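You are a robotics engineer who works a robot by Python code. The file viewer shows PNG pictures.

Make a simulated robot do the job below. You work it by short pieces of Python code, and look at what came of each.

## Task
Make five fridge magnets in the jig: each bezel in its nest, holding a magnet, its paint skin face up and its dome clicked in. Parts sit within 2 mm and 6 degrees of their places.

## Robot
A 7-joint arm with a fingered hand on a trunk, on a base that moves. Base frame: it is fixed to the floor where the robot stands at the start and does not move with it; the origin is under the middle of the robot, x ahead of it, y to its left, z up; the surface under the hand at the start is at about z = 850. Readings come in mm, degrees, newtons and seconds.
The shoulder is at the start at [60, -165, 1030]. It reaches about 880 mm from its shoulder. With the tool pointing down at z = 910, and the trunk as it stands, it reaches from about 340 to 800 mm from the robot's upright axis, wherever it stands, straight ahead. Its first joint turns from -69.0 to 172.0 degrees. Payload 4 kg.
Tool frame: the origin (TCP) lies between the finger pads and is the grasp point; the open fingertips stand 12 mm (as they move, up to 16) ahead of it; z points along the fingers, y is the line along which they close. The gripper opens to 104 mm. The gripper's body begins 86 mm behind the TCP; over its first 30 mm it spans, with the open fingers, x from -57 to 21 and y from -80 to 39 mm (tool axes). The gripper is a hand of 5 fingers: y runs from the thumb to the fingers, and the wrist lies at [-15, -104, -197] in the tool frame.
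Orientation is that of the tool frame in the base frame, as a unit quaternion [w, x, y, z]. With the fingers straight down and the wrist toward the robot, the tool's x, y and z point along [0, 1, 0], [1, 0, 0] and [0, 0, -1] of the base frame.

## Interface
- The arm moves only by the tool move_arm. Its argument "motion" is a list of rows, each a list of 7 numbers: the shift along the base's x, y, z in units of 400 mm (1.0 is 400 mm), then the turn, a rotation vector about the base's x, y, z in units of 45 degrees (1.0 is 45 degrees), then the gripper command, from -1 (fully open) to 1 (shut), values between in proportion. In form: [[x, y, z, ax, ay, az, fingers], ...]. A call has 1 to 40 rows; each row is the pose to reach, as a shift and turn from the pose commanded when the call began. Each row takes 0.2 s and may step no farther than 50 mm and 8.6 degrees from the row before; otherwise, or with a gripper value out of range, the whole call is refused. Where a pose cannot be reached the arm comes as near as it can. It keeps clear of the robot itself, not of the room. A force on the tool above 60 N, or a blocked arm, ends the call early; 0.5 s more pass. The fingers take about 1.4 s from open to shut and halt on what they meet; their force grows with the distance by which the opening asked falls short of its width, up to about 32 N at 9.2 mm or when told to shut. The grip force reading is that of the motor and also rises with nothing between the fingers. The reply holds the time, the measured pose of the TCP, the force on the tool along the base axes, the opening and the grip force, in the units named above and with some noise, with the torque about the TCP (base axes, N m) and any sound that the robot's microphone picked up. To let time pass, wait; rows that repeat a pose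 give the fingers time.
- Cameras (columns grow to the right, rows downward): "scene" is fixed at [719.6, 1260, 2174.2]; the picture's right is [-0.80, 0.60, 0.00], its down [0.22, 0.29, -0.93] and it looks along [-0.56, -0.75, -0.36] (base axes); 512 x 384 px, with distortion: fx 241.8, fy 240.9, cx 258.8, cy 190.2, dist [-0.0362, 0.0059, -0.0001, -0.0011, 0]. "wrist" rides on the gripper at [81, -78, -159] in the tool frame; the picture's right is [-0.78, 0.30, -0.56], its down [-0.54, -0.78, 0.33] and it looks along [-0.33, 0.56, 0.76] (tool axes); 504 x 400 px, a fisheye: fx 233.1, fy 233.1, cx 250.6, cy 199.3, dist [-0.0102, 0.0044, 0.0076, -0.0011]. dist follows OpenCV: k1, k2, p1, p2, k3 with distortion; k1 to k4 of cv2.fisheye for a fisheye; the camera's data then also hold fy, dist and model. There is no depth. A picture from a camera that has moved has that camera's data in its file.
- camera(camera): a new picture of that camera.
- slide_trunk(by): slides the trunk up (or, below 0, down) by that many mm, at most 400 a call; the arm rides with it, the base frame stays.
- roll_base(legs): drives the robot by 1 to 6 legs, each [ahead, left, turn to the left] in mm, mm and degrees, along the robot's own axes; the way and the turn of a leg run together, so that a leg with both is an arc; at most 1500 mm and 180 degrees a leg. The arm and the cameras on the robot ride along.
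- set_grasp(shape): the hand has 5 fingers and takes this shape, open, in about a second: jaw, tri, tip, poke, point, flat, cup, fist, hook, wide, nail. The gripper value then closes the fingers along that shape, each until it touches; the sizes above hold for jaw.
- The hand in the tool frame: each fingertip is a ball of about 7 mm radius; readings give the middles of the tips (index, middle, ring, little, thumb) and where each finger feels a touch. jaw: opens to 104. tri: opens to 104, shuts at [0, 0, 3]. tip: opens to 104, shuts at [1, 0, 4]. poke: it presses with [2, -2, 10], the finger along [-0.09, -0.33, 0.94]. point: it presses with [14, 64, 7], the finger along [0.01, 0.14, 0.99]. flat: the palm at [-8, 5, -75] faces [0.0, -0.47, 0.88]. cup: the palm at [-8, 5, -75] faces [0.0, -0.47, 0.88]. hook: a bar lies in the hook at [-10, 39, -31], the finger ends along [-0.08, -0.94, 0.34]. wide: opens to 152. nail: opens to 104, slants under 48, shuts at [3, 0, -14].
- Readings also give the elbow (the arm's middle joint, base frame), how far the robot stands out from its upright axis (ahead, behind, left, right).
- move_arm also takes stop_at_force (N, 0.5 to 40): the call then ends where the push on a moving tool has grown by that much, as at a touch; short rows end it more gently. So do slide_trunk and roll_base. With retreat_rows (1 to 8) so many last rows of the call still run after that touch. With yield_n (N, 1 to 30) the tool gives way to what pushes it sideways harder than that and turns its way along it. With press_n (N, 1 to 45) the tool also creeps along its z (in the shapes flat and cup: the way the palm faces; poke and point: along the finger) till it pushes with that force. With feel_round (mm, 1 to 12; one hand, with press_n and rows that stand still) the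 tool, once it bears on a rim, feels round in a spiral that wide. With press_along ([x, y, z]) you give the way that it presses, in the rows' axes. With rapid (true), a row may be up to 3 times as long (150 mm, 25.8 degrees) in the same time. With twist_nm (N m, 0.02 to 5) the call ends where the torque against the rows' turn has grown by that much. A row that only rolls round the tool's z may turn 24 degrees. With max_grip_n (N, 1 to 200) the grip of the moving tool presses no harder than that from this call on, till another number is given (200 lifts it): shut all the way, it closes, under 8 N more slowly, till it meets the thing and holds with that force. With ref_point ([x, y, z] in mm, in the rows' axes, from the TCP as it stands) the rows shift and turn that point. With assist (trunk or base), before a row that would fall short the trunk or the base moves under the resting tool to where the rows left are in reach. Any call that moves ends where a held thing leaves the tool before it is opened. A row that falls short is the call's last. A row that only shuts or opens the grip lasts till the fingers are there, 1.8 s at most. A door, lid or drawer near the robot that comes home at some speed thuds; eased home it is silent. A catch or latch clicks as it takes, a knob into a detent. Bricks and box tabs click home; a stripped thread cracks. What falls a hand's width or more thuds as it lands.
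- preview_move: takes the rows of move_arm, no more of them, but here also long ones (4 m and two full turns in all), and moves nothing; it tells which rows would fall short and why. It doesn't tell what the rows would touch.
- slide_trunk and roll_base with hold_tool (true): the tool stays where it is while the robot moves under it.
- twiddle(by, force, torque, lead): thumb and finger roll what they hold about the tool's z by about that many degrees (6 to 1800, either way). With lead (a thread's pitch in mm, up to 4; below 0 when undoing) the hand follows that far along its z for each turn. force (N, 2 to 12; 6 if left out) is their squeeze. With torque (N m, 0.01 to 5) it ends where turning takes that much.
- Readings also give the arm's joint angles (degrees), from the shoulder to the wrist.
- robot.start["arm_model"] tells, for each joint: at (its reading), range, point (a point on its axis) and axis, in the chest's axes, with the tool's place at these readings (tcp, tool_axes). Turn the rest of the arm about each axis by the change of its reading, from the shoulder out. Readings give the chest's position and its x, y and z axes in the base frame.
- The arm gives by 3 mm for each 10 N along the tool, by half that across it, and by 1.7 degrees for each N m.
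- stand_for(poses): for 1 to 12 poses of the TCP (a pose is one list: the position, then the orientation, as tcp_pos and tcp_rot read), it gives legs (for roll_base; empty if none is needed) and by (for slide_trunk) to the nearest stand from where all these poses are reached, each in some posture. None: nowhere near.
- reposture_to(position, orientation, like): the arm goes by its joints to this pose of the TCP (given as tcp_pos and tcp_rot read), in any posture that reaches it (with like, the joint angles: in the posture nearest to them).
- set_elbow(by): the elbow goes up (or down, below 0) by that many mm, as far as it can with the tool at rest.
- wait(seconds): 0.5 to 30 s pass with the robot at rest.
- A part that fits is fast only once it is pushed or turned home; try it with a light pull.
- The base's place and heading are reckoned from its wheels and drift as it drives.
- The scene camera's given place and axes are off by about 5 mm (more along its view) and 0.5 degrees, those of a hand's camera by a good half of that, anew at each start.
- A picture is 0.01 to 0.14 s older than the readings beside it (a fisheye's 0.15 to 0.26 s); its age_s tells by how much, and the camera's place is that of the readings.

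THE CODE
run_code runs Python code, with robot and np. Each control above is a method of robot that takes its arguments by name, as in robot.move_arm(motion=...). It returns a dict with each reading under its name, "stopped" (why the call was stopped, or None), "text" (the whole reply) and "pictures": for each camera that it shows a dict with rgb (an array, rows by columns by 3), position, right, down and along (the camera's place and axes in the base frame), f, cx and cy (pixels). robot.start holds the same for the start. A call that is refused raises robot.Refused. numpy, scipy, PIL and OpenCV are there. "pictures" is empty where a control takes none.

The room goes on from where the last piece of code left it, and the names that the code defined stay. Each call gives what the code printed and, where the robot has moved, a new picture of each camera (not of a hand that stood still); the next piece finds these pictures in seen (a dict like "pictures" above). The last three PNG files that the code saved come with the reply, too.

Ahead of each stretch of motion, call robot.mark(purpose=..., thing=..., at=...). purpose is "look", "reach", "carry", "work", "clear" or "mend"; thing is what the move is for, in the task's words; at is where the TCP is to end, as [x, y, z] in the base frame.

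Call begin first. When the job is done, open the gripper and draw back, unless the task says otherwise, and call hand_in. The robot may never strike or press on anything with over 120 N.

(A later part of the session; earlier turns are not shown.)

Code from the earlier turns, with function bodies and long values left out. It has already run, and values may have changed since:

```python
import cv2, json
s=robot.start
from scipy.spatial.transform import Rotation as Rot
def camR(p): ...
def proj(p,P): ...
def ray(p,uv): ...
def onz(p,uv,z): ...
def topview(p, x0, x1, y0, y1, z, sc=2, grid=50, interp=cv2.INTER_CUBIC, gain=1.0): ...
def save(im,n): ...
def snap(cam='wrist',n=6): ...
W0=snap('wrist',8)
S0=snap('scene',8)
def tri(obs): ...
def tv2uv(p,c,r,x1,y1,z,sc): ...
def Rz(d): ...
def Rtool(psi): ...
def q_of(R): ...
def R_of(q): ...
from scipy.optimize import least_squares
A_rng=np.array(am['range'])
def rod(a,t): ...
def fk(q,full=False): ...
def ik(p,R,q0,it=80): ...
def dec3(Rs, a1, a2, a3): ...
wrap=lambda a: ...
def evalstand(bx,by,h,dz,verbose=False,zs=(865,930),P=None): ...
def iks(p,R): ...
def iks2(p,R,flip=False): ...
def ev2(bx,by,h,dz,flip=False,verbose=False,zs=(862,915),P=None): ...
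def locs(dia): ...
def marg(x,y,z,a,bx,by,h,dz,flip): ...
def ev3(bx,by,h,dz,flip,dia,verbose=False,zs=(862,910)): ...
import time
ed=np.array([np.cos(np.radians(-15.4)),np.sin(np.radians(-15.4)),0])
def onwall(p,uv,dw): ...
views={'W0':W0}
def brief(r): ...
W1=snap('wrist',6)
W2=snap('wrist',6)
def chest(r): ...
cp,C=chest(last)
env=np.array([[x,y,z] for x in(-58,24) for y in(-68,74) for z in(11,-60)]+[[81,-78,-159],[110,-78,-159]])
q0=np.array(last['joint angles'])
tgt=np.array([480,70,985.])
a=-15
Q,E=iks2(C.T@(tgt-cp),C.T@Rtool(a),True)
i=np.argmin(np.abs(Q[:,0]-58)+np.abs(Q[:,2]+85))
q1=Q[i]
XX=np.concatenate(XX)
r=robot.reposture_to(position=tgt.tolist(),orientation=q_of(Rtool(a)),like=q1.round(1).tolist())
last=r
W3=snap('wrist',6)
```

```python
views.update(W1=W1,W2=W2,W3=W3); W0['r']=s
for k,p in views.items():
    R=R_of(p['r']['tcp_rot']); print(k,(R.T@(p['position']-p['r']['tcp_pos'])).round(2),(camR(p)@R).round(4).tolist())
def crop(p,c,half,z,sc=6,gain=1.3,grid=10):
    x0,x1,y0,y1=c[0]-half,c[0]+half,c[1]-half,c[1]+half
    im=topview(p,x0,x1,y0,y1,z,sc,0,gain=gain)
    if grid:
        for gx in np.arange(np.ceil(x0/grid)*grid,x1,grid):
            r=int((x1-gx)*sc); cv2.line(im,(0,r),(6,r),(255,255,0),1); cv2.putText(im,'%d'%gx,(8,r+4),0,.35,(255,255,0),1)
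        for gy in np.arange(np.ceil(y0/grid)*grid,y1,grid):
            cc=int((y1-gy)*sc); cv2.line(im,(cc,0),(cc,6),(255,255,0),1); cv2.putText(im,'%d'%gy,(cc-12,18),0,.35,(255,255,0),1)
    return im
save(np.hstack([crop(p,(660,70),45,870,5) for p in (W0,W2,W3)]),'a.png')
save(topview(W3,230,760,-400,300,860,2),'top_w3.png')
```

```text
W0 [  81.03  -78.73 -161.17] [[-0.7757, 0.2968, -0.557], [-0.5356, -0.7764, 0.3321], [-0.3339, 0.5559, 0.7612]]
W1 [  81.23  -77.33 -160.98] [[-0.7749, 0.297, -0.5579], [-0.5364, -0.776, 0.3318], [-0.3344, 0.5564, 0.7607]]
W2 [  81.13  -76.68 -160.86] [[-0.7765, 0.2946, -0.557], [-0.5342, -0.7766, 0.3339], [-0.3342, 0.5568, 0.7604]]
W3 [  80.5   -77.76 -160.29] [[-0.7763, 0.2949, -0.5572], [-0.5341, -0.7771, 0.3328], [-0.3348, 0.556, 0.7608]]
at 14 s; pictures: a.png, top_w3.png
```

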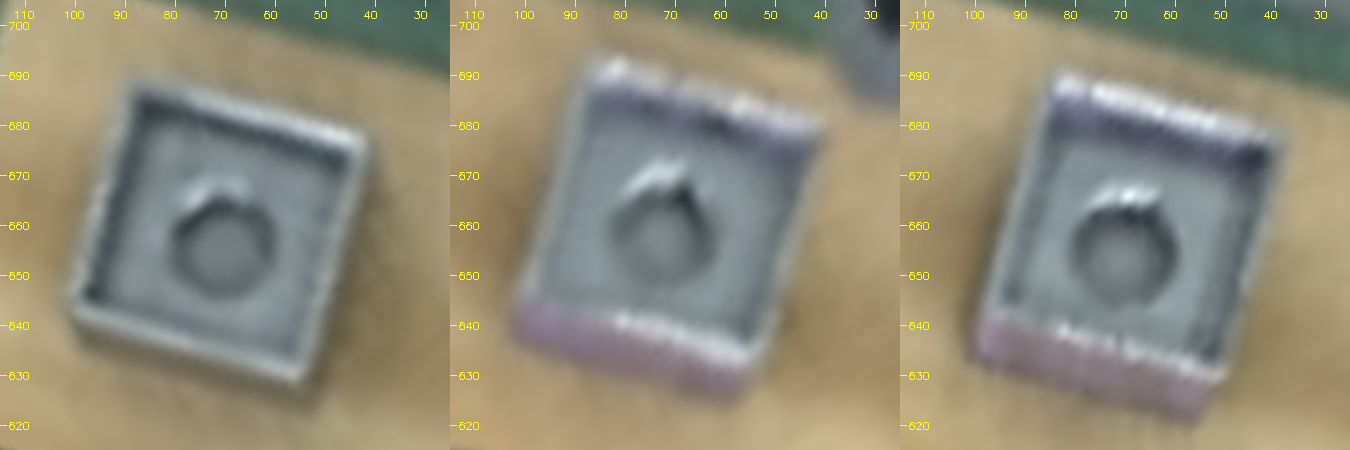

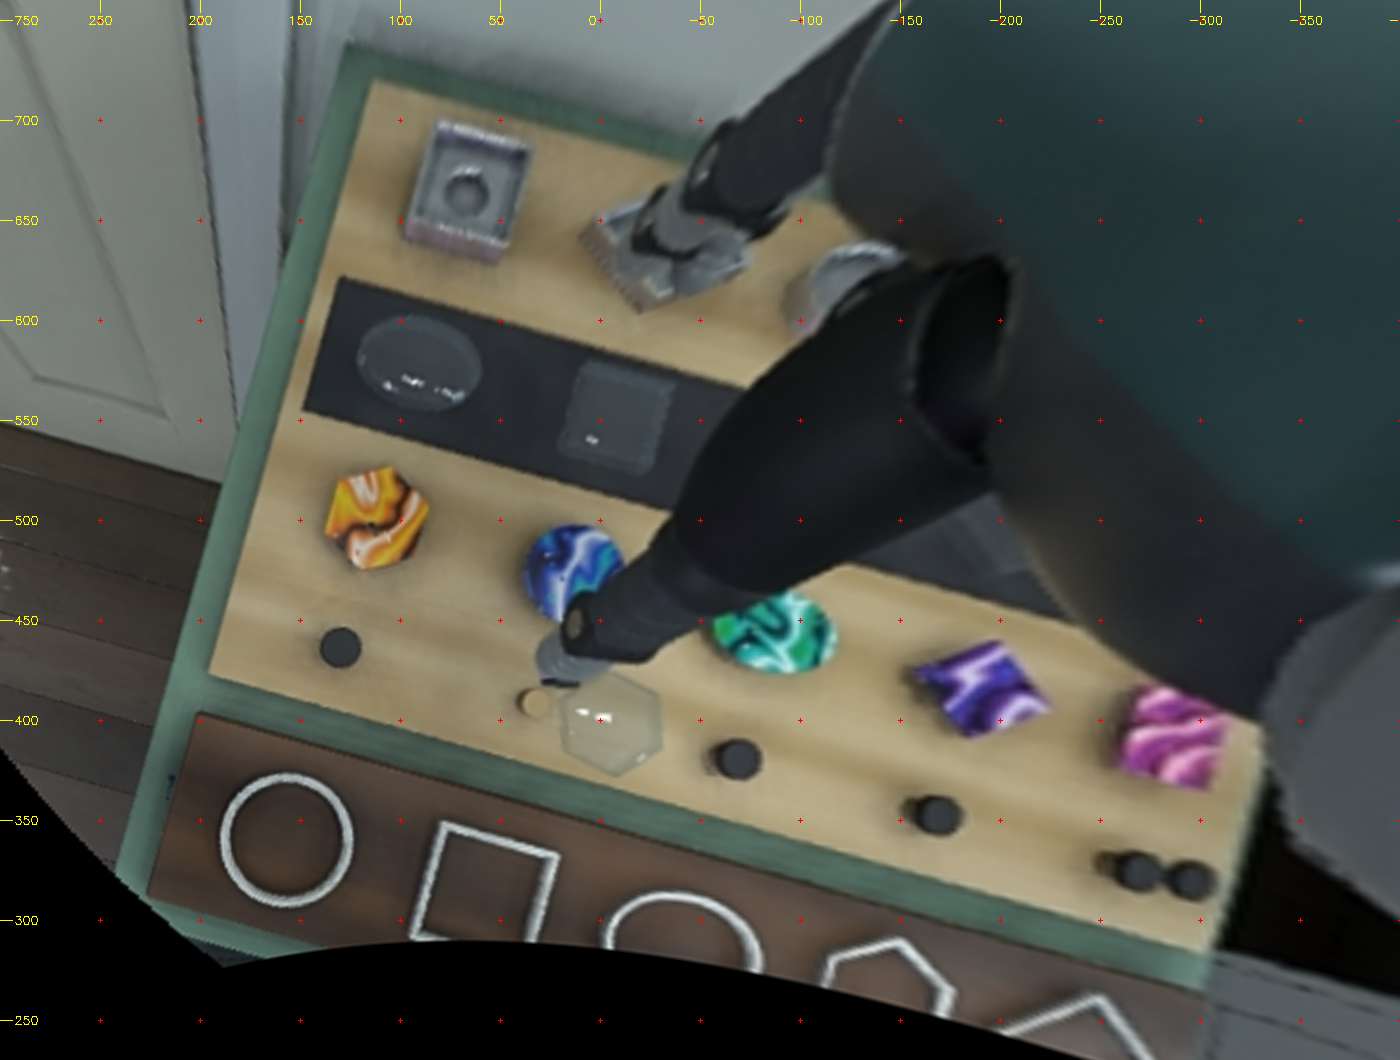

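```python
from scipy.interpolate import CubicSpline
cmd={'p':np.array([480,70,985.]),'R':Rtool(-15),'g':-1.0}
def gv(w): return float(np.clip(1-2*w/104,-1,1))
def mkrows(poses):
    return [[*((p-cmd['p'])/400),*(Rot.from_matrix(R@cmd['R'].T).as_rotvec(degrees=True)/45),float(g)] for p,R,g in poses]
def path(way,R1=None,g1=None,vmax=40,rmax=7,round_r=18,gspan=(0,1),rspan=(0,1),nmin=2):
    # polyline with rounded corners, eased in and out; turn and fingers change on the way
    P=[cmd['p']]+[np.array(w,float) for w in way]; R1=cmd['R'] if R1 is None else R1; g1=cmd['g'] if g1 is None else g1
    D=[P[0]]
    for i in range(1,len(P)-1):
        a=P[i]-P[i-1]; b=P[i+1]-P[i]; la=np.linalg.norm(a); lb=np.linalg.norm(b)
        if la<1e-6 or lb<1e-6: continue
        A=P[i]-a/la*min(round_r,la*.5); B=P[i]+b/lb*min(round_r*2,lb*.5) if la<lb else P[i]+b/lb*min(round_r,lb*.5)
        if la>=lb: A=P[i]-a/la*min(round_r*2,la*.5)
        for t in np.linspace(0,1,9): D.append((1-t)**2*A+2*t*(1-t)*P[i]+t*t*B)
    D.append(P[-1]); D=np.array(D); S=np.r_[0,np.cumsum(np.linalg.norm(np.diff(D,axis=0),axis=1))]; L=S[-1]
    rv=Rot.from_matrix(R1@cmd['R'].T).as_rotvec(); ang=np.degrees(np.linalg.norm(rv))
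    n=int(max(nmin,np.ceil(1.5*L/vmax),np.ceil(1.5*ang/rmax/(rspan[1]-rspan[0]))))
    while True:
        out=[]
        for k in range(1,n+1):
            t=k/n; u=t*t*(3-2*t)
            p=np.array([np.interp(u*L,S,D[:,j]) for j in range(3)])
            tr=np.clip((t-rspan[0])/(rspan[1]-rspan[0]),0,1); tr=tr*tr*(3-2*tr)
            tg=np.clip((t-gspan[0])/(gspan[1]-gspan[0]),0,1)
            out.append((p,Rot.from_rotvec(rv*tr).as_matrix()@cmd['R'],cmd['g']+(g1-cmd['g'])*tg))
        return out
log=[]
def run(poses,show=True,**kw):
    global last
    r=robot.move_arm(motion=mkrows(poses),**kw); last=r; log.append(r['text'])
    if r['stopped'] or 'press_n' in kw:
        cmd['p']=np.array(r['tcp_pos']); cmd['R']=poses[-1][1]; cmd['g']=poses[-1][2]
    else: cmd['p'],cmd['R'],cmd['g']=poses[-1][0].copy(),poses[-1][1],poses[-1][2]
    if show: print(short(r))
    return r
def short(r):
    skip=('elbow','trunk travel','robot x','stands out','chest','shape')
    return ' | '.join(l for l in r['text'].split('\n') if not l.startswith(skip))
def prev(poses): return robot.preview_move(motion=mkrows(poses))['text'].split('\n')[0]
def look(name,n=6):
    p=snap('wrist',n); p['r']={k:v for k,v in last.items() if k!='pictures'}; p['cmd']={k:np.copy(v) for k,v in cmd.items()}; views[name]=p; return p
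ps=path([[655,68,915]],Rtool(-15.4),gv(66))
print(prev(ps))
run(ps)
p=look('bsq_h')
save(cv2.resize(p['rgb'][130:330,110:350],None,fx=5,fy=5,interpolation=cv2.INTER_CUBIC)*1.2,'a.png')
```

```text
every row is in reach
time: 16.2 | tcp_pos: [654.3, 69.1, 915.4] | tcp_rot: [-0.003, 0.795, 0.607, -0.002] | wrist_force: [-0.7, -0.2, 0.3] | moment: [0.03, -0.01, 0.0] | width: 63.9 | gripper_force: 0.2 | fingertips: [[9.0, 39.8, 4.0], [-8.5, 39.2, 4.8], [-25.2, -6.8, -54.4], [-36.3, -8.5, -62.2], [-0.5, -39.1, 2.7]] | joint angles: [60.9, 24.3, -84.8, 59.7, 33.2, -53.0, 71.0] | joints allow a turn about the tool's z of: [50.0, -30.0]
at 16 s; pictures: scene, wrist, a.png
```

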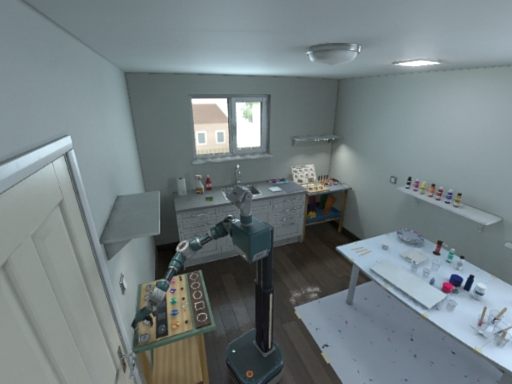

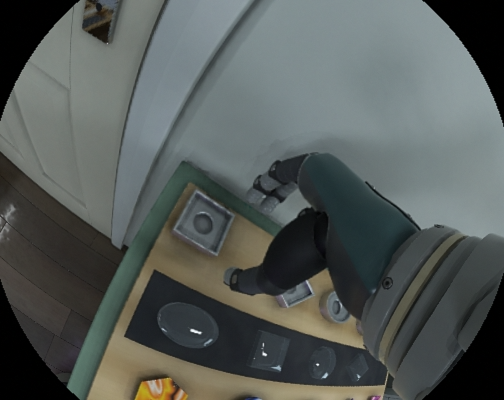

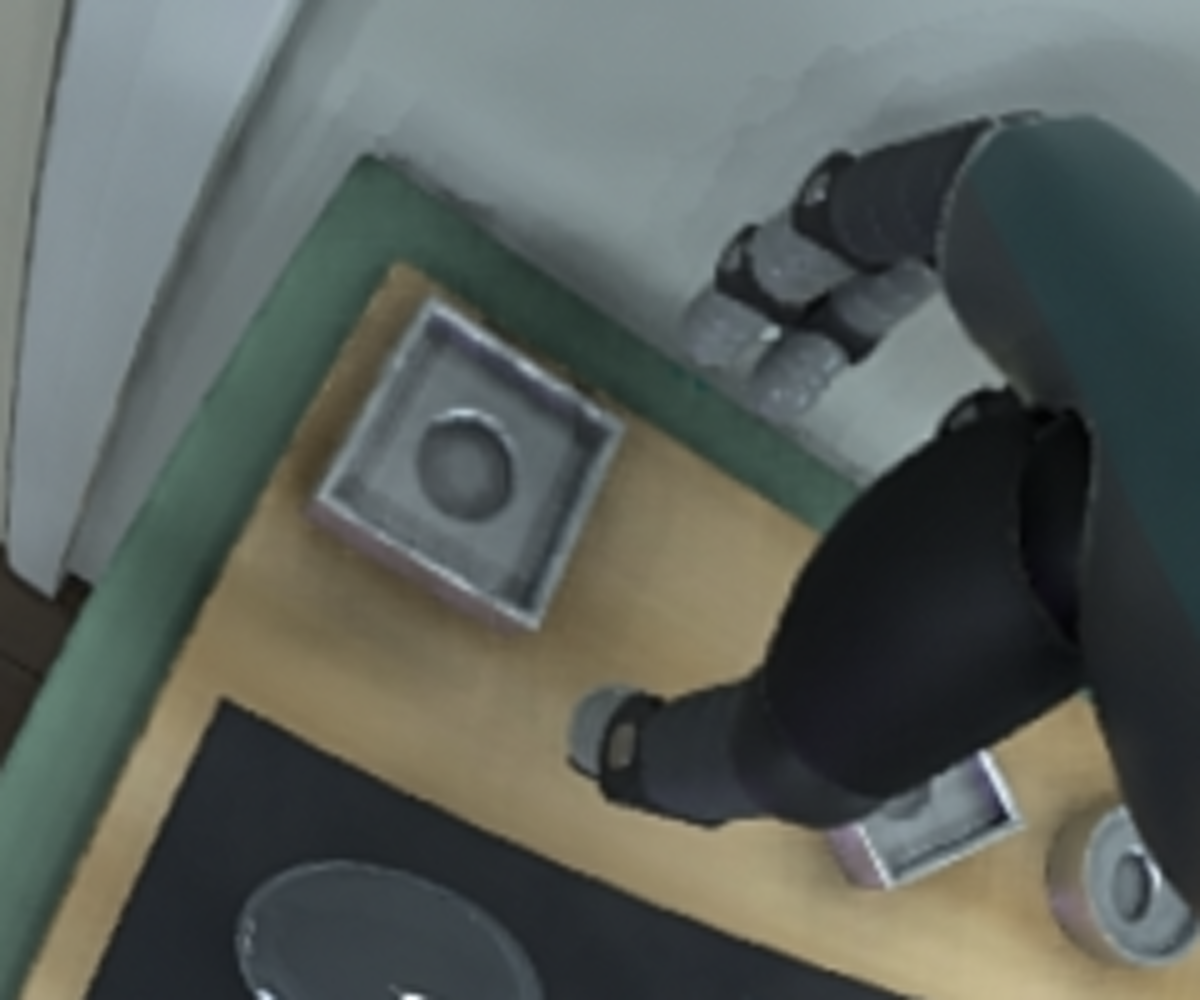

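```python
from scipy.ndimage import map_coordinates, gaussian_filter1d
import copy
HE=np.zeros(6)   # camera correction, camera axes: mm, deg
VD={}            # per view correction, base axes: mm, deg
# given camera pose in the tool frame (mean)
def handeye_given():
    T=[];Rs=[]
    for p in views.values():
        R=R_of(p['r']['tcp_rot']); T.append(R.T@(p['position']-p['r']['tcp_pos'])); Rs.append(camR(p)@R)
    return np.mean(T,0),Rot.from_matrix(Rs).mean().as_matrix(),np.std(T,0)
CT,CR,_=handeye_given(); print(CT,_)
def toolpose(p):
    R=camR(p).T@CR; return p['position']-R@CT,R
def cam(name,he=None,vd=None):
    p=views[name]; he=HE if he is None else he; vd=VD.get(name,np.zeros(6)) if vd is None else vd
    M=camR(p); pos=p['position']+M.T@he[:3]+vd[:3]
    M=Rot.from_rotvec(he[3:],degrees=True).as_matrix()@M@Rot.from_rotvec(vd[3:],degrees=True).as_matrix().T
    q=dict(p); q.update(position=pos,right=M[0],down=M[1],along=M[2]); return q
def handmask(name):
    p=views[name]
    if 'mask' in p: return p['mask']
    m=np.zeros((400,504),np.uint8); cv2.circle(m,(250,199),252,1,-1); m[:3]=0;m[-3:]=0;m[:,:3]=0;m[:,-3:]=0
    cv2.fillPoly(m,[np.array([(295,163),(320,148),(347,160),(422,220),(504,213),(504,400),(335,400),(352,355),(328,284),(300,298),(260,296),(258,260),(278,226),(301,207),(295,190)])],0)
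    t,R=toolpose(p); ft=np.array(p['r']['fingertips']); uv=proj(p,t+ft@R.T).round().astype(int)
    cv2.line(m,tuple(map(int,uv[4])),(280,270),0,34); 
    for i in range(4):
        if ft[i,2]>-35: cv2.polylines(m,[np.array([uv[i],(uv[i]*.4+np.array([280,170])*.6).astype(int),(310,172)])],False,0,26)
    p['mask']=m; return m
def outline(shape,a,b=None,n=48,off=0.0):
    # points and outward normals. a: half size across flats / half axis along the row; local x = depth, y = row
    if shape in('round','oval'):
        b=a if shape=='round' else b
        t=(np.arange(n)+.5)/n*2*np.pi; P=np.c_[b*np.cos(t),a*np.sin(t)]; N=np.c_[np.cos(t)/b,np.sin(t)/a]; N/=np.linalg.norm(N,axis=1)[:,None]
        return P+off*N,N
    V=verts(shape,a,b,off); k=len(V); m=n//k; P=[];N=[]
    for i in range(k):
        A,B=V[i],V[(i+1)%k]; d=B-A; nn=np.array([d[1],-d[0]])/np.linalg.norm(d)
        for t in np.linspace(.13,.87,m): P.append(A+d*t);N.append(nn)
    return np.array(P),np.array(N)
def verts(shape,a,b=None,off=0.0):
    if shape=='square': a=a+off; return np.array([[a,a],[-a,a],[-a,-a],[a,-a]])
    if shape=='rect': return np.array([[b,a],[-b,a],[-b,-a],[b,-a]])
    if shape=='hex': t=np.radians(np.arange(6)*60); return (a+off)/np.cos(np.pi/6)*np.c_[np.cos(t),np.sin(t)]
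    if shape=='diamond':
        r=a*b/np.hypot(a,b); k=(r+off)/r; return k*np.array([[b,0],[0,a],[-b,0],[0,-a]])
def contour(o,c,kind,n=48):
    # kind: 'top' ring at z, 'sil' silhouette of the prism z-h..z
    P,N=outline(o['shape'],o['a'],o.get('b'),o.get('n',n),o.get('off',0.0))
    R=Rz(o['th'])@Rot.from_rotvec([o.get('rx',0),o.get('ry',0),0],degrees=True).as_matrix()
    P3=np.c_[P,np.zeros(len(P))]@R.T+[o['x'],o['y'],o['z']]; N3=np.c_[N,np.zeros(len(N))]@R.T
    face=((c['position']-P3)*N3).sum(1)>0
    if kind=='sil': P3=P3-np.outer(face*o['h'],R[:,2])
    return P3,N3,face
def chan(c,ch):
    im=c['rgb'].astype(np.float32)
    if ch=='gray': return im.mean(2)
    if ch=='warm': return im[...,0]-im[...,2]
    if ch=='red': return im[...,0]
    if ch=='blue': return im[...,2]
    if ch=='wood':  # distance from the wood's hue
        S=im.sum(2)+30; return 400*np.hypot(im[...,0]/S-0.365,im[...,2]/S-0.235)
def measure(o,name,kind,ch,pol,rng=3.0,minG=3.0,sel=None,mask=True):
    # pol: +1 brighter outside, -1 darker outside, 0 either, 'ridge' bright line, 'valley' dark line, 'rgb' any colour step
    c=cam(name); P3,N3,face=contour(o,c,kind); uv=proj(c,P3); T3=np.cross([0,0,1],N3)
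    tv=proj(c,P3+T3*.3)-uv; tv/=np.linalg.norm(tv,axis=1)[:,None]; nv=np.c_[tv[:,1],-tv[:,0]]
    nv*=np.sign(((proj(c,P3+N3*.3)-uv)*nv).sum(1))[:,None]
    ss=np.arange(-rng-1.5,rng+1.51,.1)
    def prof(im):
        if 'spl' not in views[name]: views[name]['spl']={}
        out=0
        for dt in(-.7,0,.7):
            q=uv[:,None,:]+ss[None,:,None]*nv[:,None,:]+dt*tv[:,None,:]
            out=out+cv2.remap(im,q[...,0].astype(np.float32),q[...,1].astype(np.float32),cv2.INTER_CUBIC)/3
        return out
    if pol=='rgb':
        G=np.sqrt(sum(gaussian_filter1d(prof(np.ascontiguousarray(c['rgb'][...,k].astype(np.float32))),4,axis=1,order=1)**2 for k in range(3))/3)*10
    else:
        pr=prof(np.ascontiguousarray(chan(c,ch)))
        if pol in('ridge','valley'): G=gaussian_filter1d(pr,8,axis=1); G=(G-G.mean(1,keepdims=True))*(1 if pol=='ridge' else -1)
        else:
            G=gaussian_filter1d(pr,4,axis=1,order=1)*10; G=np.abs(G) if pol==0 else G*pol
    Gi=np.where(np.abs(ss)<=rng,G,-1e9); j=Gi.argmax(1); g=Gi.max(1); d=ss[j]
    ok=(g>minG)&(np.abs(d)<rng-.15)
    ui=uv.round().astype(int); ins=(ui[:,0]>2)&(ui[:,0]<501)&(ui[:,1]>2)&(ui[:,1]<397); ok&=ins
    if mask: ok&=handmask(name)[np.clip(ui[:,1],0,399),np.clip(ui[:,0],0,503)]>0
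    if sel=='far': ok&=~face
    if sel=='near': ok&=face
    return dict(idx=np.where(ok)[0],tg=(uv+d[:,None]*nv)[ok],nv=nv[ok],name=name,kind=kind,g=g[ok])
OB={}
def ob(k,shape,x,y,z,a,b=None,th=-15.4,h=0,ms=None,**kw): OB[k]=dict(shape=shape,x=x,y=y,z=z,a=a,b=b,th=th,h=h,ms=ms,**kw)
def adjust(keys,names,free,he_free=False,vd_free=False,rngs=(4,2.5,1.5),verbose=True,vsig=(0.3,0.05),prior=None):
    global HE
    for rng in rngs:
        M=[(k,measure(OB[k],n,*m[:3],rng=rng,**(m[3] if len(m)>3 else {}))) for k in keys for n in names if n not in OB[k].get('skip',()) for m in OB[k]['ms']]
        M=[(k,m) for k,m in M if len(m['idx'])>=5]
        slots=[(k,f) for k in keys for f in (free[k] if isinstance(free,dict) else free) if not(f=='th' and OB[k]['shape']=='round') and not(f=='b' and OB[k]['b'] is None)]
        x0=np.array([OB[k][f] for k,f in slots]+(list(HE) if he_free else [])+([v for n in names for v in VD.get(n,np.zeros(6))] if vd_free else []),float)
        ns=len(slots)
        def unpack(x):
            O={k:dict(OB[k]) for k in keys}
            for (k,f),v in zip(slots,x): O[k][f]=v
            he=x[ns:ns+6] if he_free else HE; i=ns+6*he_free
            vd={n:(x[i+6*j:i+6*j+6] if vd_free else VD.get(n,np.zeros(6))) for j,n in enumerate(names)}
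            return O,he,vd
        cache={}
        def res(x,split=False):
            O,he,vd=unpack(x); out=[]; Cs={}
            for mi,(k,m) in enumerate(M):
                n=m['name']; key=(mi,tuple(O[k][f] for kk,f in slots if kk==k),he.tobytes(),vd[n].tobytes())
                if key not in cache:
                    if n not in Cs: Cs[n]=cam(n,he,vd[n])
                    P3,_,_=contour(O[k],Cs[n],m['kind']); e=((proj(Cs[n],P3[m['idx']])-m['tg'])*m['nv']).sum(1)
                    cache[key]=e
                out.append(cache[key])
            if split: return out
            e=np.concatenate(out)/0.35; e=np.sign(e)*np.sqrt(np.log1p(e*e))
            pr=[(x[:ns]-x0[:ns])/30]
            if prior: pr.append(np.array([(O[k][f]-v)/sg for (k,f),(v,sg) in prior.items()]))
            if he_free: pr.append(he/np.array([2.5,2.5,2.5,.3,.3,.3]))
            if vd_free:
                for n in names: pr.append(vd[n]/(np.array([8,8,1,.1,.1,.5]) if n=='W0' else np.repeat(vsig,3)))
            return np.concatenate([e]+pr)
        sol=least_squares(res,x0,max_nfev=12,x_scale=1.0,diff_step=None,method='trf')
        O,he,vd=unpack(sol.x)
        for k in keys: OB[k].update(O[k])
        if he_free: HE=he.copy()
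        if vd_free: VD.update({n:v.copy() for n,v in vd.items()})
    sd=np.sqrt(np.diag(np.linalg.inv(sol.jac.T@sol.jac)))
    if verbose:
        E=res(sol.x,True)
        for k in keys:
            print(k,' '.join('%s=%.2f(%.2f)'%(f,OB[k][f],sd[i]) for i,(kk,f) in enumerate(slots) if kk==k),'|',' '.join('%s:%d/%.2f'%(m['name'],len(e),np.median(np.abs(e))) for (kk,m),e in zip(M,E) if kk==k))
        if he_free: print('HE',HE.round(2),sd[ns:ns+6].round(2))
        if vd_free and verbose>1:
            for n in names: print(n,VD[n].round(2))
    return M
def overlay(name,keys,center=None,half=40,sc=8,gain=1.25,M=None,objs=None):
    c=cam(name); objs=objs or [OB[k] for k in keys]
    if center is None: center=np.mean([proj(c,[o['x'],o['y'],o['z']]) for o in objs],0)
    u0,v0=center[0]-half,center[1]-half; n=int(2*half*sc)
    U,V=np.meshgrid(u0+np.arange(n)/sc,v0+np.arange(n)/sc)
    im=np.clip(cv2.remap(c['rgb'].astype(np.float32),U.astype(np.float32),V.astype(np.float32),cv2.INTER_CUBIC)*gain,0,255).astype(np.uint8)
    for o in objs:
        for kind,col in (('sil',(0,255,255)),('top',(255,0,0))):
            for q in proj(c,contour(o,c,kind)[0]): cv2.circle(im,(int(round((q[0]-u0)*sc)),int(round((q[1]-v0)*sc))),1,col,-1)
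    cv2.putText(im,name,(5,15),0,.5,(255,255,0),1)
    return im
ob('mat','rect',524,-95,861,246,34,ms=[('top','gray',1)],n=160)
RID=[('top','gray','ridge',dict(minG=10))]
ob('n_round','round',343,159,861,31.5,ms=RID); ob('n_square','square',316,61,861,28,ms=RID); ob('n_oval','oval',290,-36,861,37,28,ms=RID); ob('n_hex','hex',262,-136,861,29,ms=RID)
MG=[('sil','gray',1)]
ob('m1','round',438,131,870,9.5,h=3,ms=MG); ob('m3','round',384,-61,870,9.5,h=3,ms=MG)
SK=[('sil',None,'rgb',dict(minG=6))]
ob('s_hex','hex',501,114,870,22,h=2,ms=SK); ob('s_round','round',473,17,870,24,h=2,ms=SK)
ob('b_square','square',660,68,872,24,h=10,ms=[('sil','warm',1)])
names=['W0','W2','W3','bsq_h']
fr={k:['x','y','z','a','b','th'] for k in OB}; fr['b_square']+=['h']
t0=time.time(); M=adjust(list(OB),names,fr,True,True,rngs=(5,3,2,1.5),verbose=2); print(time.time()-t0)
save(np.hstack([overlay(n,['b_square'],half=36,sc=5) for n in names]),'a.png')
save(np.hstack([overlay(n,['s_hex'],half=36,sc=5) for n in names]),'b.png')
```

```text
[  80.81603137  -77.6740253  -160.74157175] [0.39939819 0.67214233 0.3386504 ]
mat x=514.98(1.53) y=-94.00(1.69) z=859.05(2.51) a=250.11(0.62) b=34.96(0.10) th=-16.17(0.15) | W0:144/0.09 W2:133/0.10 W3:73/0.10 bsq_h:94/0.09
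n_round x=338.25(1.67) y=165.34(1.74) z=868.27(2.52) a=30.33(0.09) | W0:21/0.10 W2:48/0.09 W3:48/0.10
n_square x=310.33(1.57) y=69.48(1.67) z=868.08(2.51) a=27.83(0.08) th=-16.09(0.26) | W0:43/0.01 W2:48/0.09 W3:33/0.07
n_oval x=282.42(1.51) y=-26.56(1.65) z=867.97(2.53) a=36.47(0.14) b=26.37(0.12) th=-16.50(0.51) | W0:48/0.01 W2:48/0.09 W3:24/0.10
n_hex x=254.62(1.53) y=-122.69(1.68) z=867.91(2.57) a=28.79(0.30) th=-15.95(0.67) | W0:23/0.09 W2:22/0.10 W3:19/0.09
m1 x=431.51(1.65) y=138.60(1.70) z=869.98(2.51) a=9.90(0.05) | W0:48/0.05 W2:48/0.10 W3:48/0.09
m3 x=375.74(1.50) y=-53.41(1.60) z=869.97(2.52) a=9.98(0.06) | W0:48/0.10 W2:48/0.10 W3:45/0.10
s_hex x=493.91(1.65) y=120.55(1.69) z=868.92(2.48) a=22.20(0.07) th=-16.89(0.46) | W0:43/0.17 W2:42/0.19 W3:44/0.18 bsq_h:22/0.14
s_round x=466.05(1.57) y=24.83(1.62) z=868.76(2.53) a=23.84(0.10) | W0:44/0.18 W2:26/0.19 W3:29/0.15
b_square x=652.74(1.75) y=74.72(1.73) z=871.80(2.57) a=25.49(0.13) th=-16.20(0.39) h=-0.81(0.48) | W0:48/0.11 W2:32/0.11 W3:48/0.10
HE [-6.2   1.22 -4.75  0.41 -0.02 -0.32] [1.96 1.79 2.15 0.11 0.1  0.13]
W0 [-0.95  0.39  1.34 -0.01 -0.04 -0.19]
W2 [-0.36 -0.26  0.06 -0.02  0.02  0.03]
W3 [ 0.56  0.22 -0.11  0.02 -0.03 -0.01]
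bsq_h [-0.2   0.03 -0.07  0.    0.01 -0.03]
18.543477058410645
at 16 s; pictures: a.png, b.png
```

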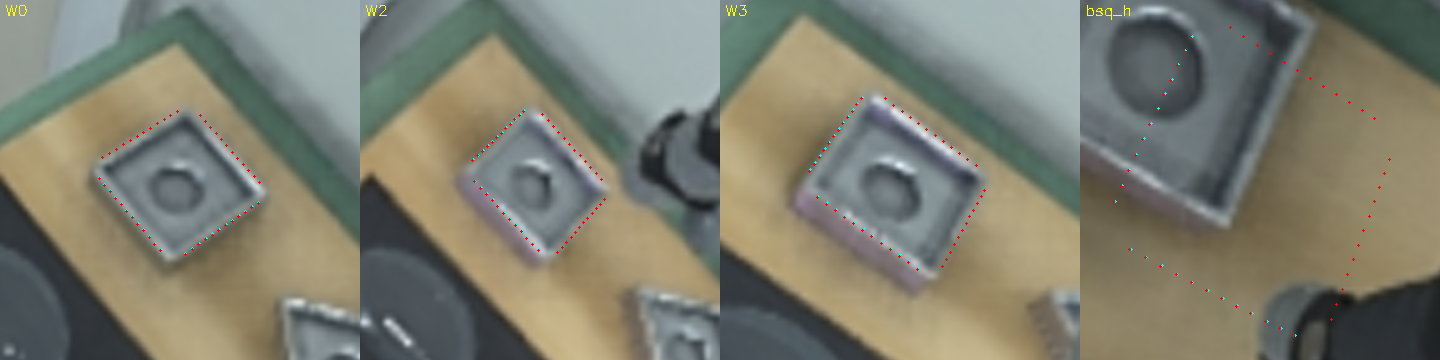

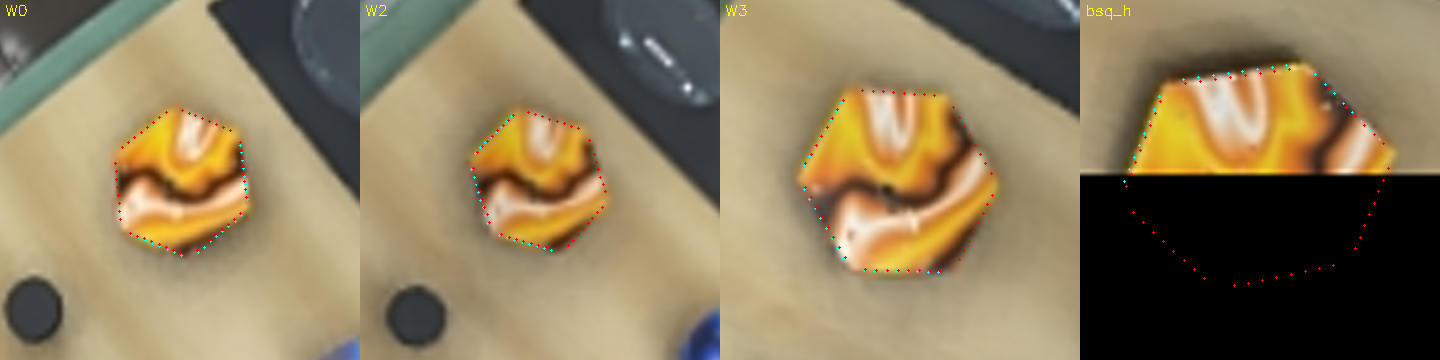

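```python
save(np.hstack([crop(cam(n),(655,70),70,871,4.5) for n in ('W3','bsq_h')]),'a.png')
S1=snap('scene',8)
save(np.hstack([cv2.resize(p['rgb'][290:360,125:195],None,fx=9,fy=9,interpolation=cv2.INTER_CUBIC)*1.3 for p in (S0,S1)]),'b.png')
print(log[-1])
```

```text
time: 16.2
tcp_pos: [654.3, 69.1, 915.4]
tcp_rot: [-0.003, 0.795, 0.607, -0.002]
wrist_force: [-0.7, -0.2, 0.3]
moment: [0.03, -0.01, 0.0]
width: 63.9
gripper_force: 0.2
shape: tri
fingertips: [[9.0, 39.8, 4.0], [-8.5, 39.2, 4.8], [-25.2, -6.8, -54.4], [-36.3, -8.5, -62.2], [-0.5, -39.1, 2.7]]
joint angles: [60.9, 24.3, -84.8, 59.7, 33.2, -53.0, 71.0]
elbow: [299.1, -83.5, 1227.5]
joints allow a turn about the tool's z of: [50.0, -30.0]
trunk travel left (down, up): [-875.0, 35.0]
robot x, y, heading: [-37.5, 205.0, 0.2]
stands out: [763.0, 240.0, 240.0, 360.0]
chest position: [-36.3, 199.8, 1379.4]
chest axes: [[1.0, 0.0004, -0.0032], [-0.0003, 1.0, 0.0021], [0.0032, -0.0021, 1.0]]
at 16 s; pictures: a.png, b.png
```

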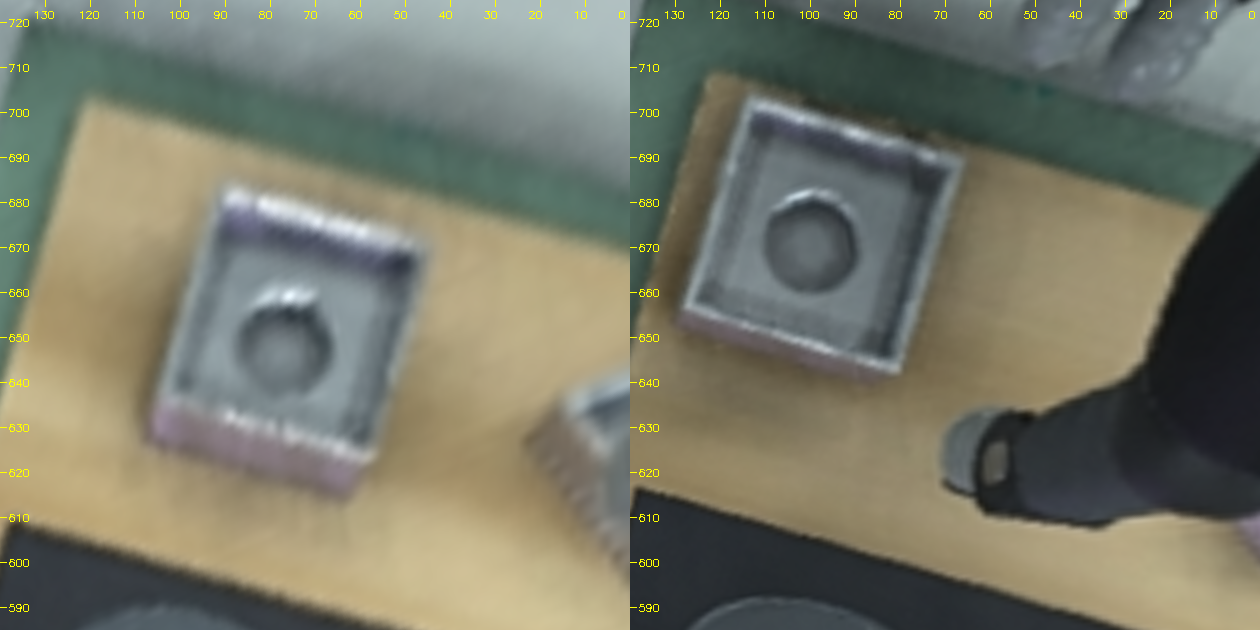

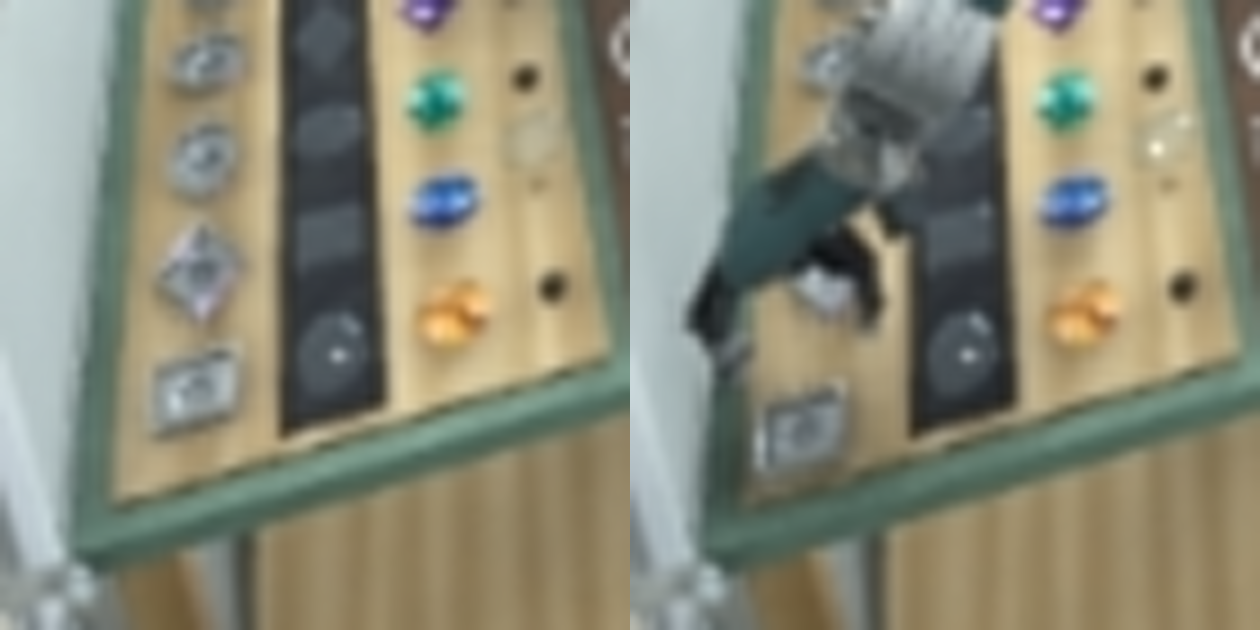

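```python
def tipview(name,he,sc=7,box=(205,175,295,315)):
    p=views[name]; c=cam(name,he,np.zeros(6)); t,R=toolpose(p); u0,v0,u1,v1=box
    im=np.clip(cv2.resize(p['rgb'][v0:v1,u0:u1],None,fx=sc,fy=sc,interpolation=cv2.INTER_CUBIC)*1.4,0,255).astype(np.uint8)
    for f in np.array(p['r']['fingertips']):
        X=t+R@f; d=X-c['position']; d/=np.linalg.norm(d); a=np.cross(d,[0,0,1]); a/=np.linalg.norm(a); b=np.cross(d,a)
        for th in np.linspace(0,2*np.pi,40):
            q=proj(c,X+7*(a*np.cos(th)+b*np.sin(th))); cv2.circle(im,(int((q[0]-u0+.5)*sc),int((q[1]-v0+.5)*sc)),1,(255,0,0),-1)
    return im
save(np.hstack([tipview('bsq_h',np.zeros(6)),tipview('bsq_h',HE)]),'a.png')
save(np.hstack([tipview('W3',np.zeros(6),box=(205,160,295,320),sc=6),tipview('W3',HE,box=(205,160,295,320),sc=6)]),'b.png')
ed=Rz(-16.1)[:,0]; er=Rz(-16.1)[:,1]
c=cam('bsq_h')
print('table far edge',(onz(c,[[110+375/5,130+155/5],[110+600/5,130+310/5],[110+860/5,130+485/5]],850)@ed).round(1))
print('board far edge',(onz(c,[[110+402/5,130+262/5],[110+820/5,130+528/5]],859)@ed).round(1))
```

```text
table far edge [679.5 679.4 679.9]
board far edge [654.5 656.4]
at 16 s; pictures: a.png, b.png
```

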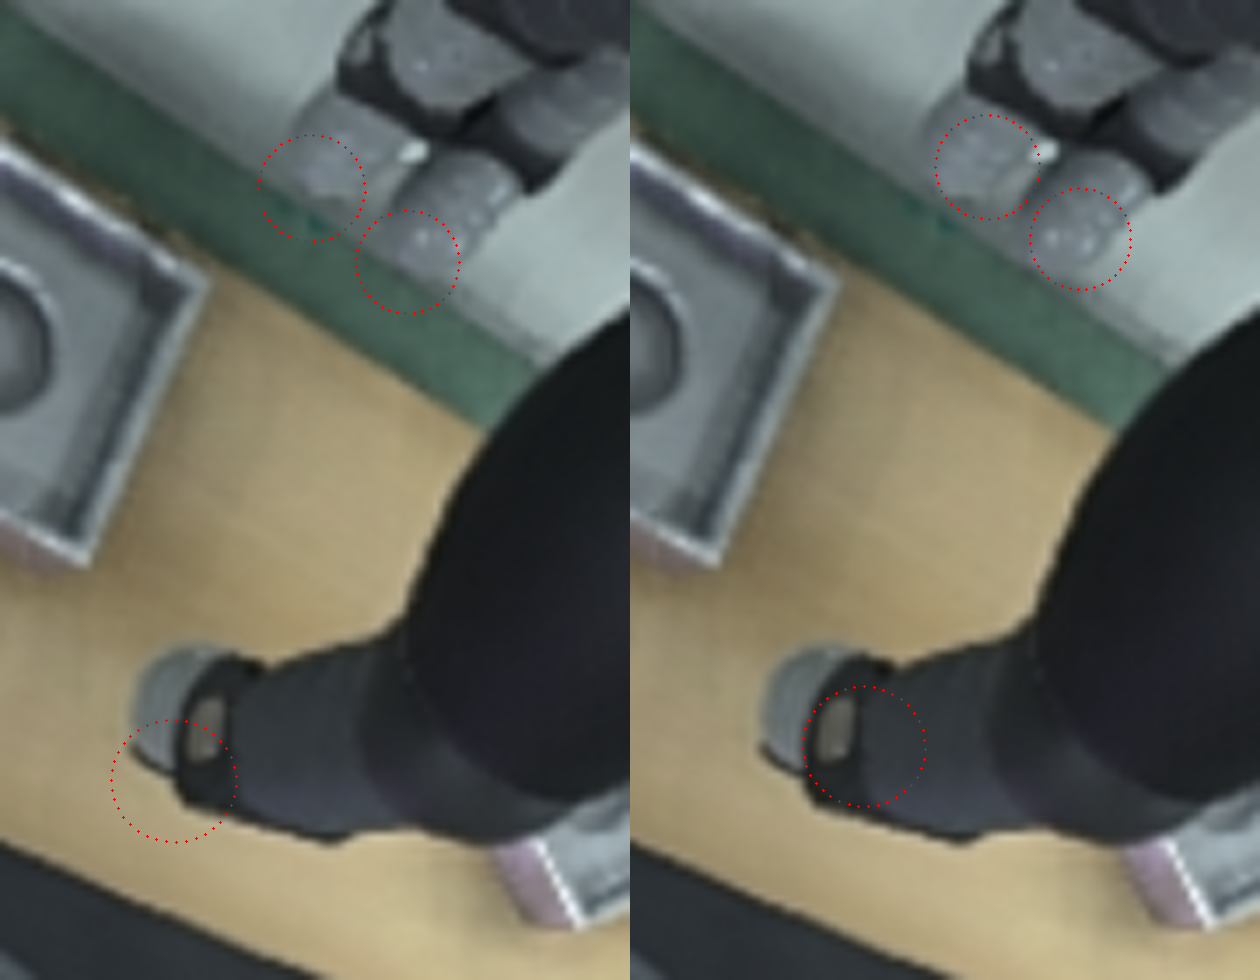

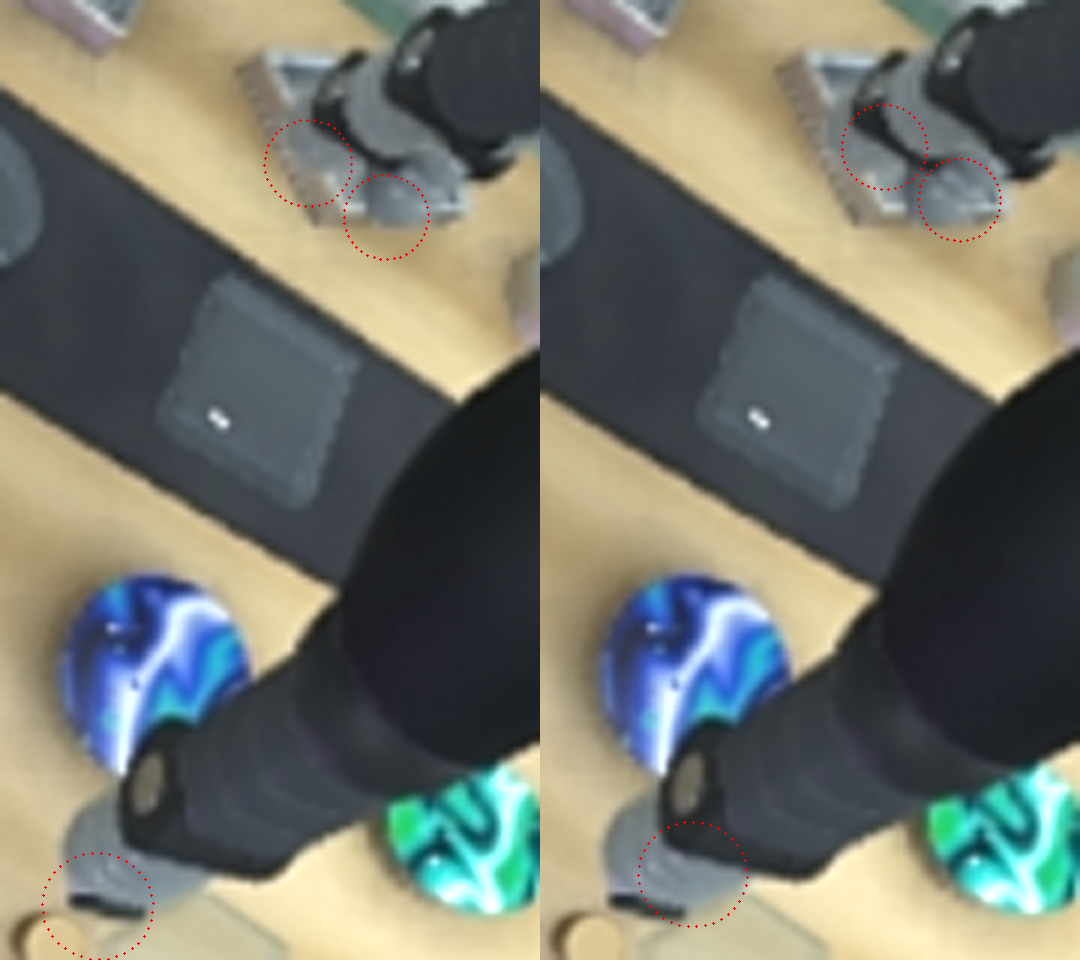

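```python
def wallview(c,dw,r0,r1,z0,z1,sc=3,gain=1.2):
    rs=r1-(np.arange(int((r1-r0)*sc))+.5)/sc; zs=z1-(np.arange(int((z1-z0)*sc))+.5)/sc
    Z,Rr=np.meshgrid(zs,rs,indexing='ij'); P=dw*ed+Rr[...,None]*er+Z[...,None]*np.array([0,0,1.])
    uv=proj(c,P).astype(np.float32); im=np.clip(cv2.remap(c['rgb'].astype(np.float32),uv[...,0],uv[...,1],cv2.INTER_CUBIC)*gain,0,255).astype(np.uint8)
    for g in np.arange(np.ceil(r0/20)*20,r1,20): cc=int((r1-g)*sc); cv2.line(im,(cc,0),(cc,8),(255,0,0),1); cv2.putText(im,'%d'%g,(cc-12,20),0,.35,(255,0,0),1)
    for g in np.arange(np.ceil(z0/20)*20,z1,20): rr=int((z1-g)*sc); cv2.line(im,(0,rr),(8,rr),(255,0,0),1); cv2.putText(im,'%d'%g,(10,rr+4),0,.35,(255,0,0),1)
    return im
save(np.hstack([wallview(cam(n),685,90,220,1120,1260,3.5) for n in ('W0','W2','W3')]),'a.png')
save(np.hstack([wallview(cam(n),685,290,410,820,1020,3) for n in ('W0','W2','W3','bsq_h')]),'b.png')
print([(n,(cam(n)['position']@ed).round(),(cam(n)['position']@er).round(),cam(n)['position'][2].round()) for n in names])
```

```text
[('W0', np.float64(394.0), np.float64(112.0), np.float64(1246.0)), ('W2', np.float64(301.0), np.float64(294.0), np.float64(1245.0)), ('W3', np.float64(356.0), np.float64(285.0), np.float64(1145.0)), ('bsq_h', np.float64(526.0), np.float64(332.0), np.float64(1076.0))]
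at 16 s; pictures: a.png, b.png
```

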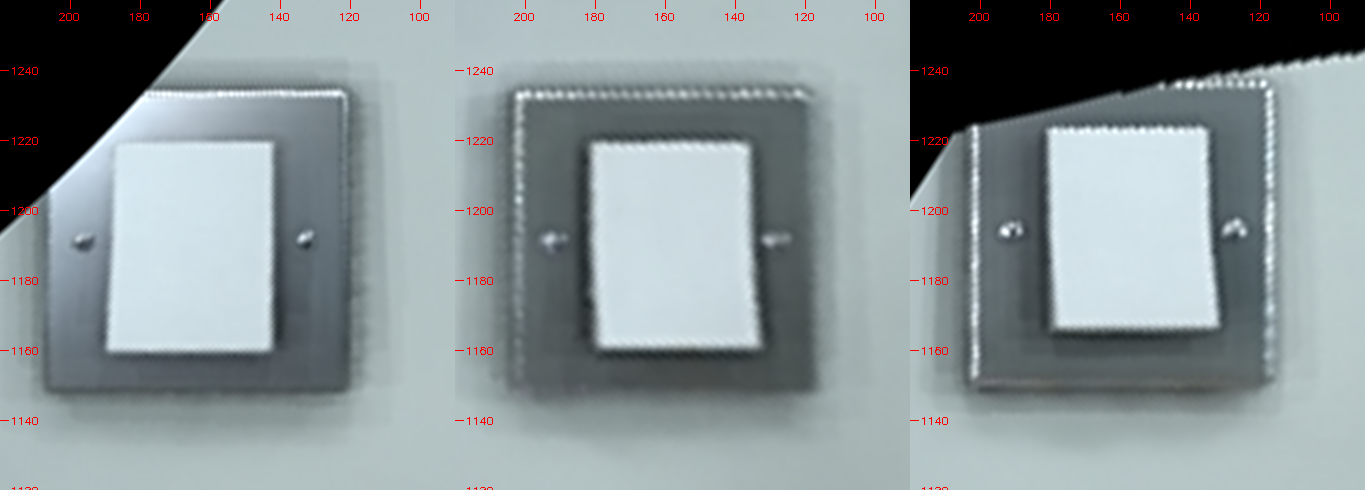

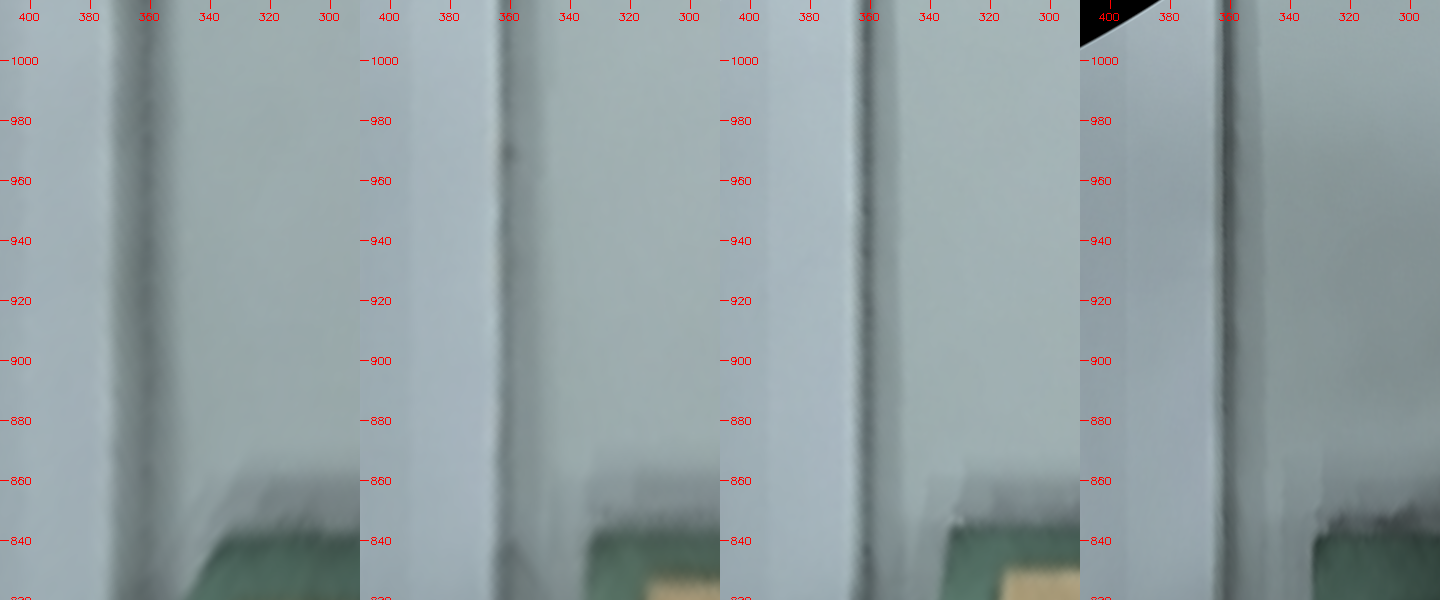

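```python
BZ=[('sil','wood',-1,dict(minG=2.0))]
OB['b_sq0']=dict(OB['b_square'],h=11,a=24.5,ms=BZ,skip=('bsq_h',)); 
OB['b_square'].update(x=672.5,y=97,h=11,a=24.5,ms=BZ,skip=('W0','W2','W3'))
adjust(['b_sq0'],names,['x','y','z','a','th','h'],rngs=(3,2,1.5))
OB['b_square'].update({f:OB['b_sq0'][f] for f in('z','a','h')})
adjust(['b_square'],names,['x','y','th'],rngs=(3,2,1.5))
save(np.hstack([overlay(n,['b_sq0' if n!='bsq_h' else 'b_square'],half=36,sc=5) for n in names]),'a.png')
save(np.vstack([topview(cam(n),270,420,20,250,864,5,0,gain=1.5) for n in ('W2','W3')]),'b.png')
save(cv2.resize(W3['rgb'][285:400,30:300],None,fx=5,fy=5,interpolation=cv2.INTER_CUBIC)*1.5,'c.png')
```

```text
b_sq0 x=652.58(0.37) y=75.02(0.16) z=873.29(0.50) a=25.09(0.14) th=-15.35(0.38) h=12.60(0.47) | W0:35/0.21 W2:37/0.11 W3:48/0.10
b_square x=672.25(0.10) y=97.38(0.11) th=-16.55(0.34) | bsq_h:48/0.19
at 16 s; pictures: a.png, b.png, c.png
```

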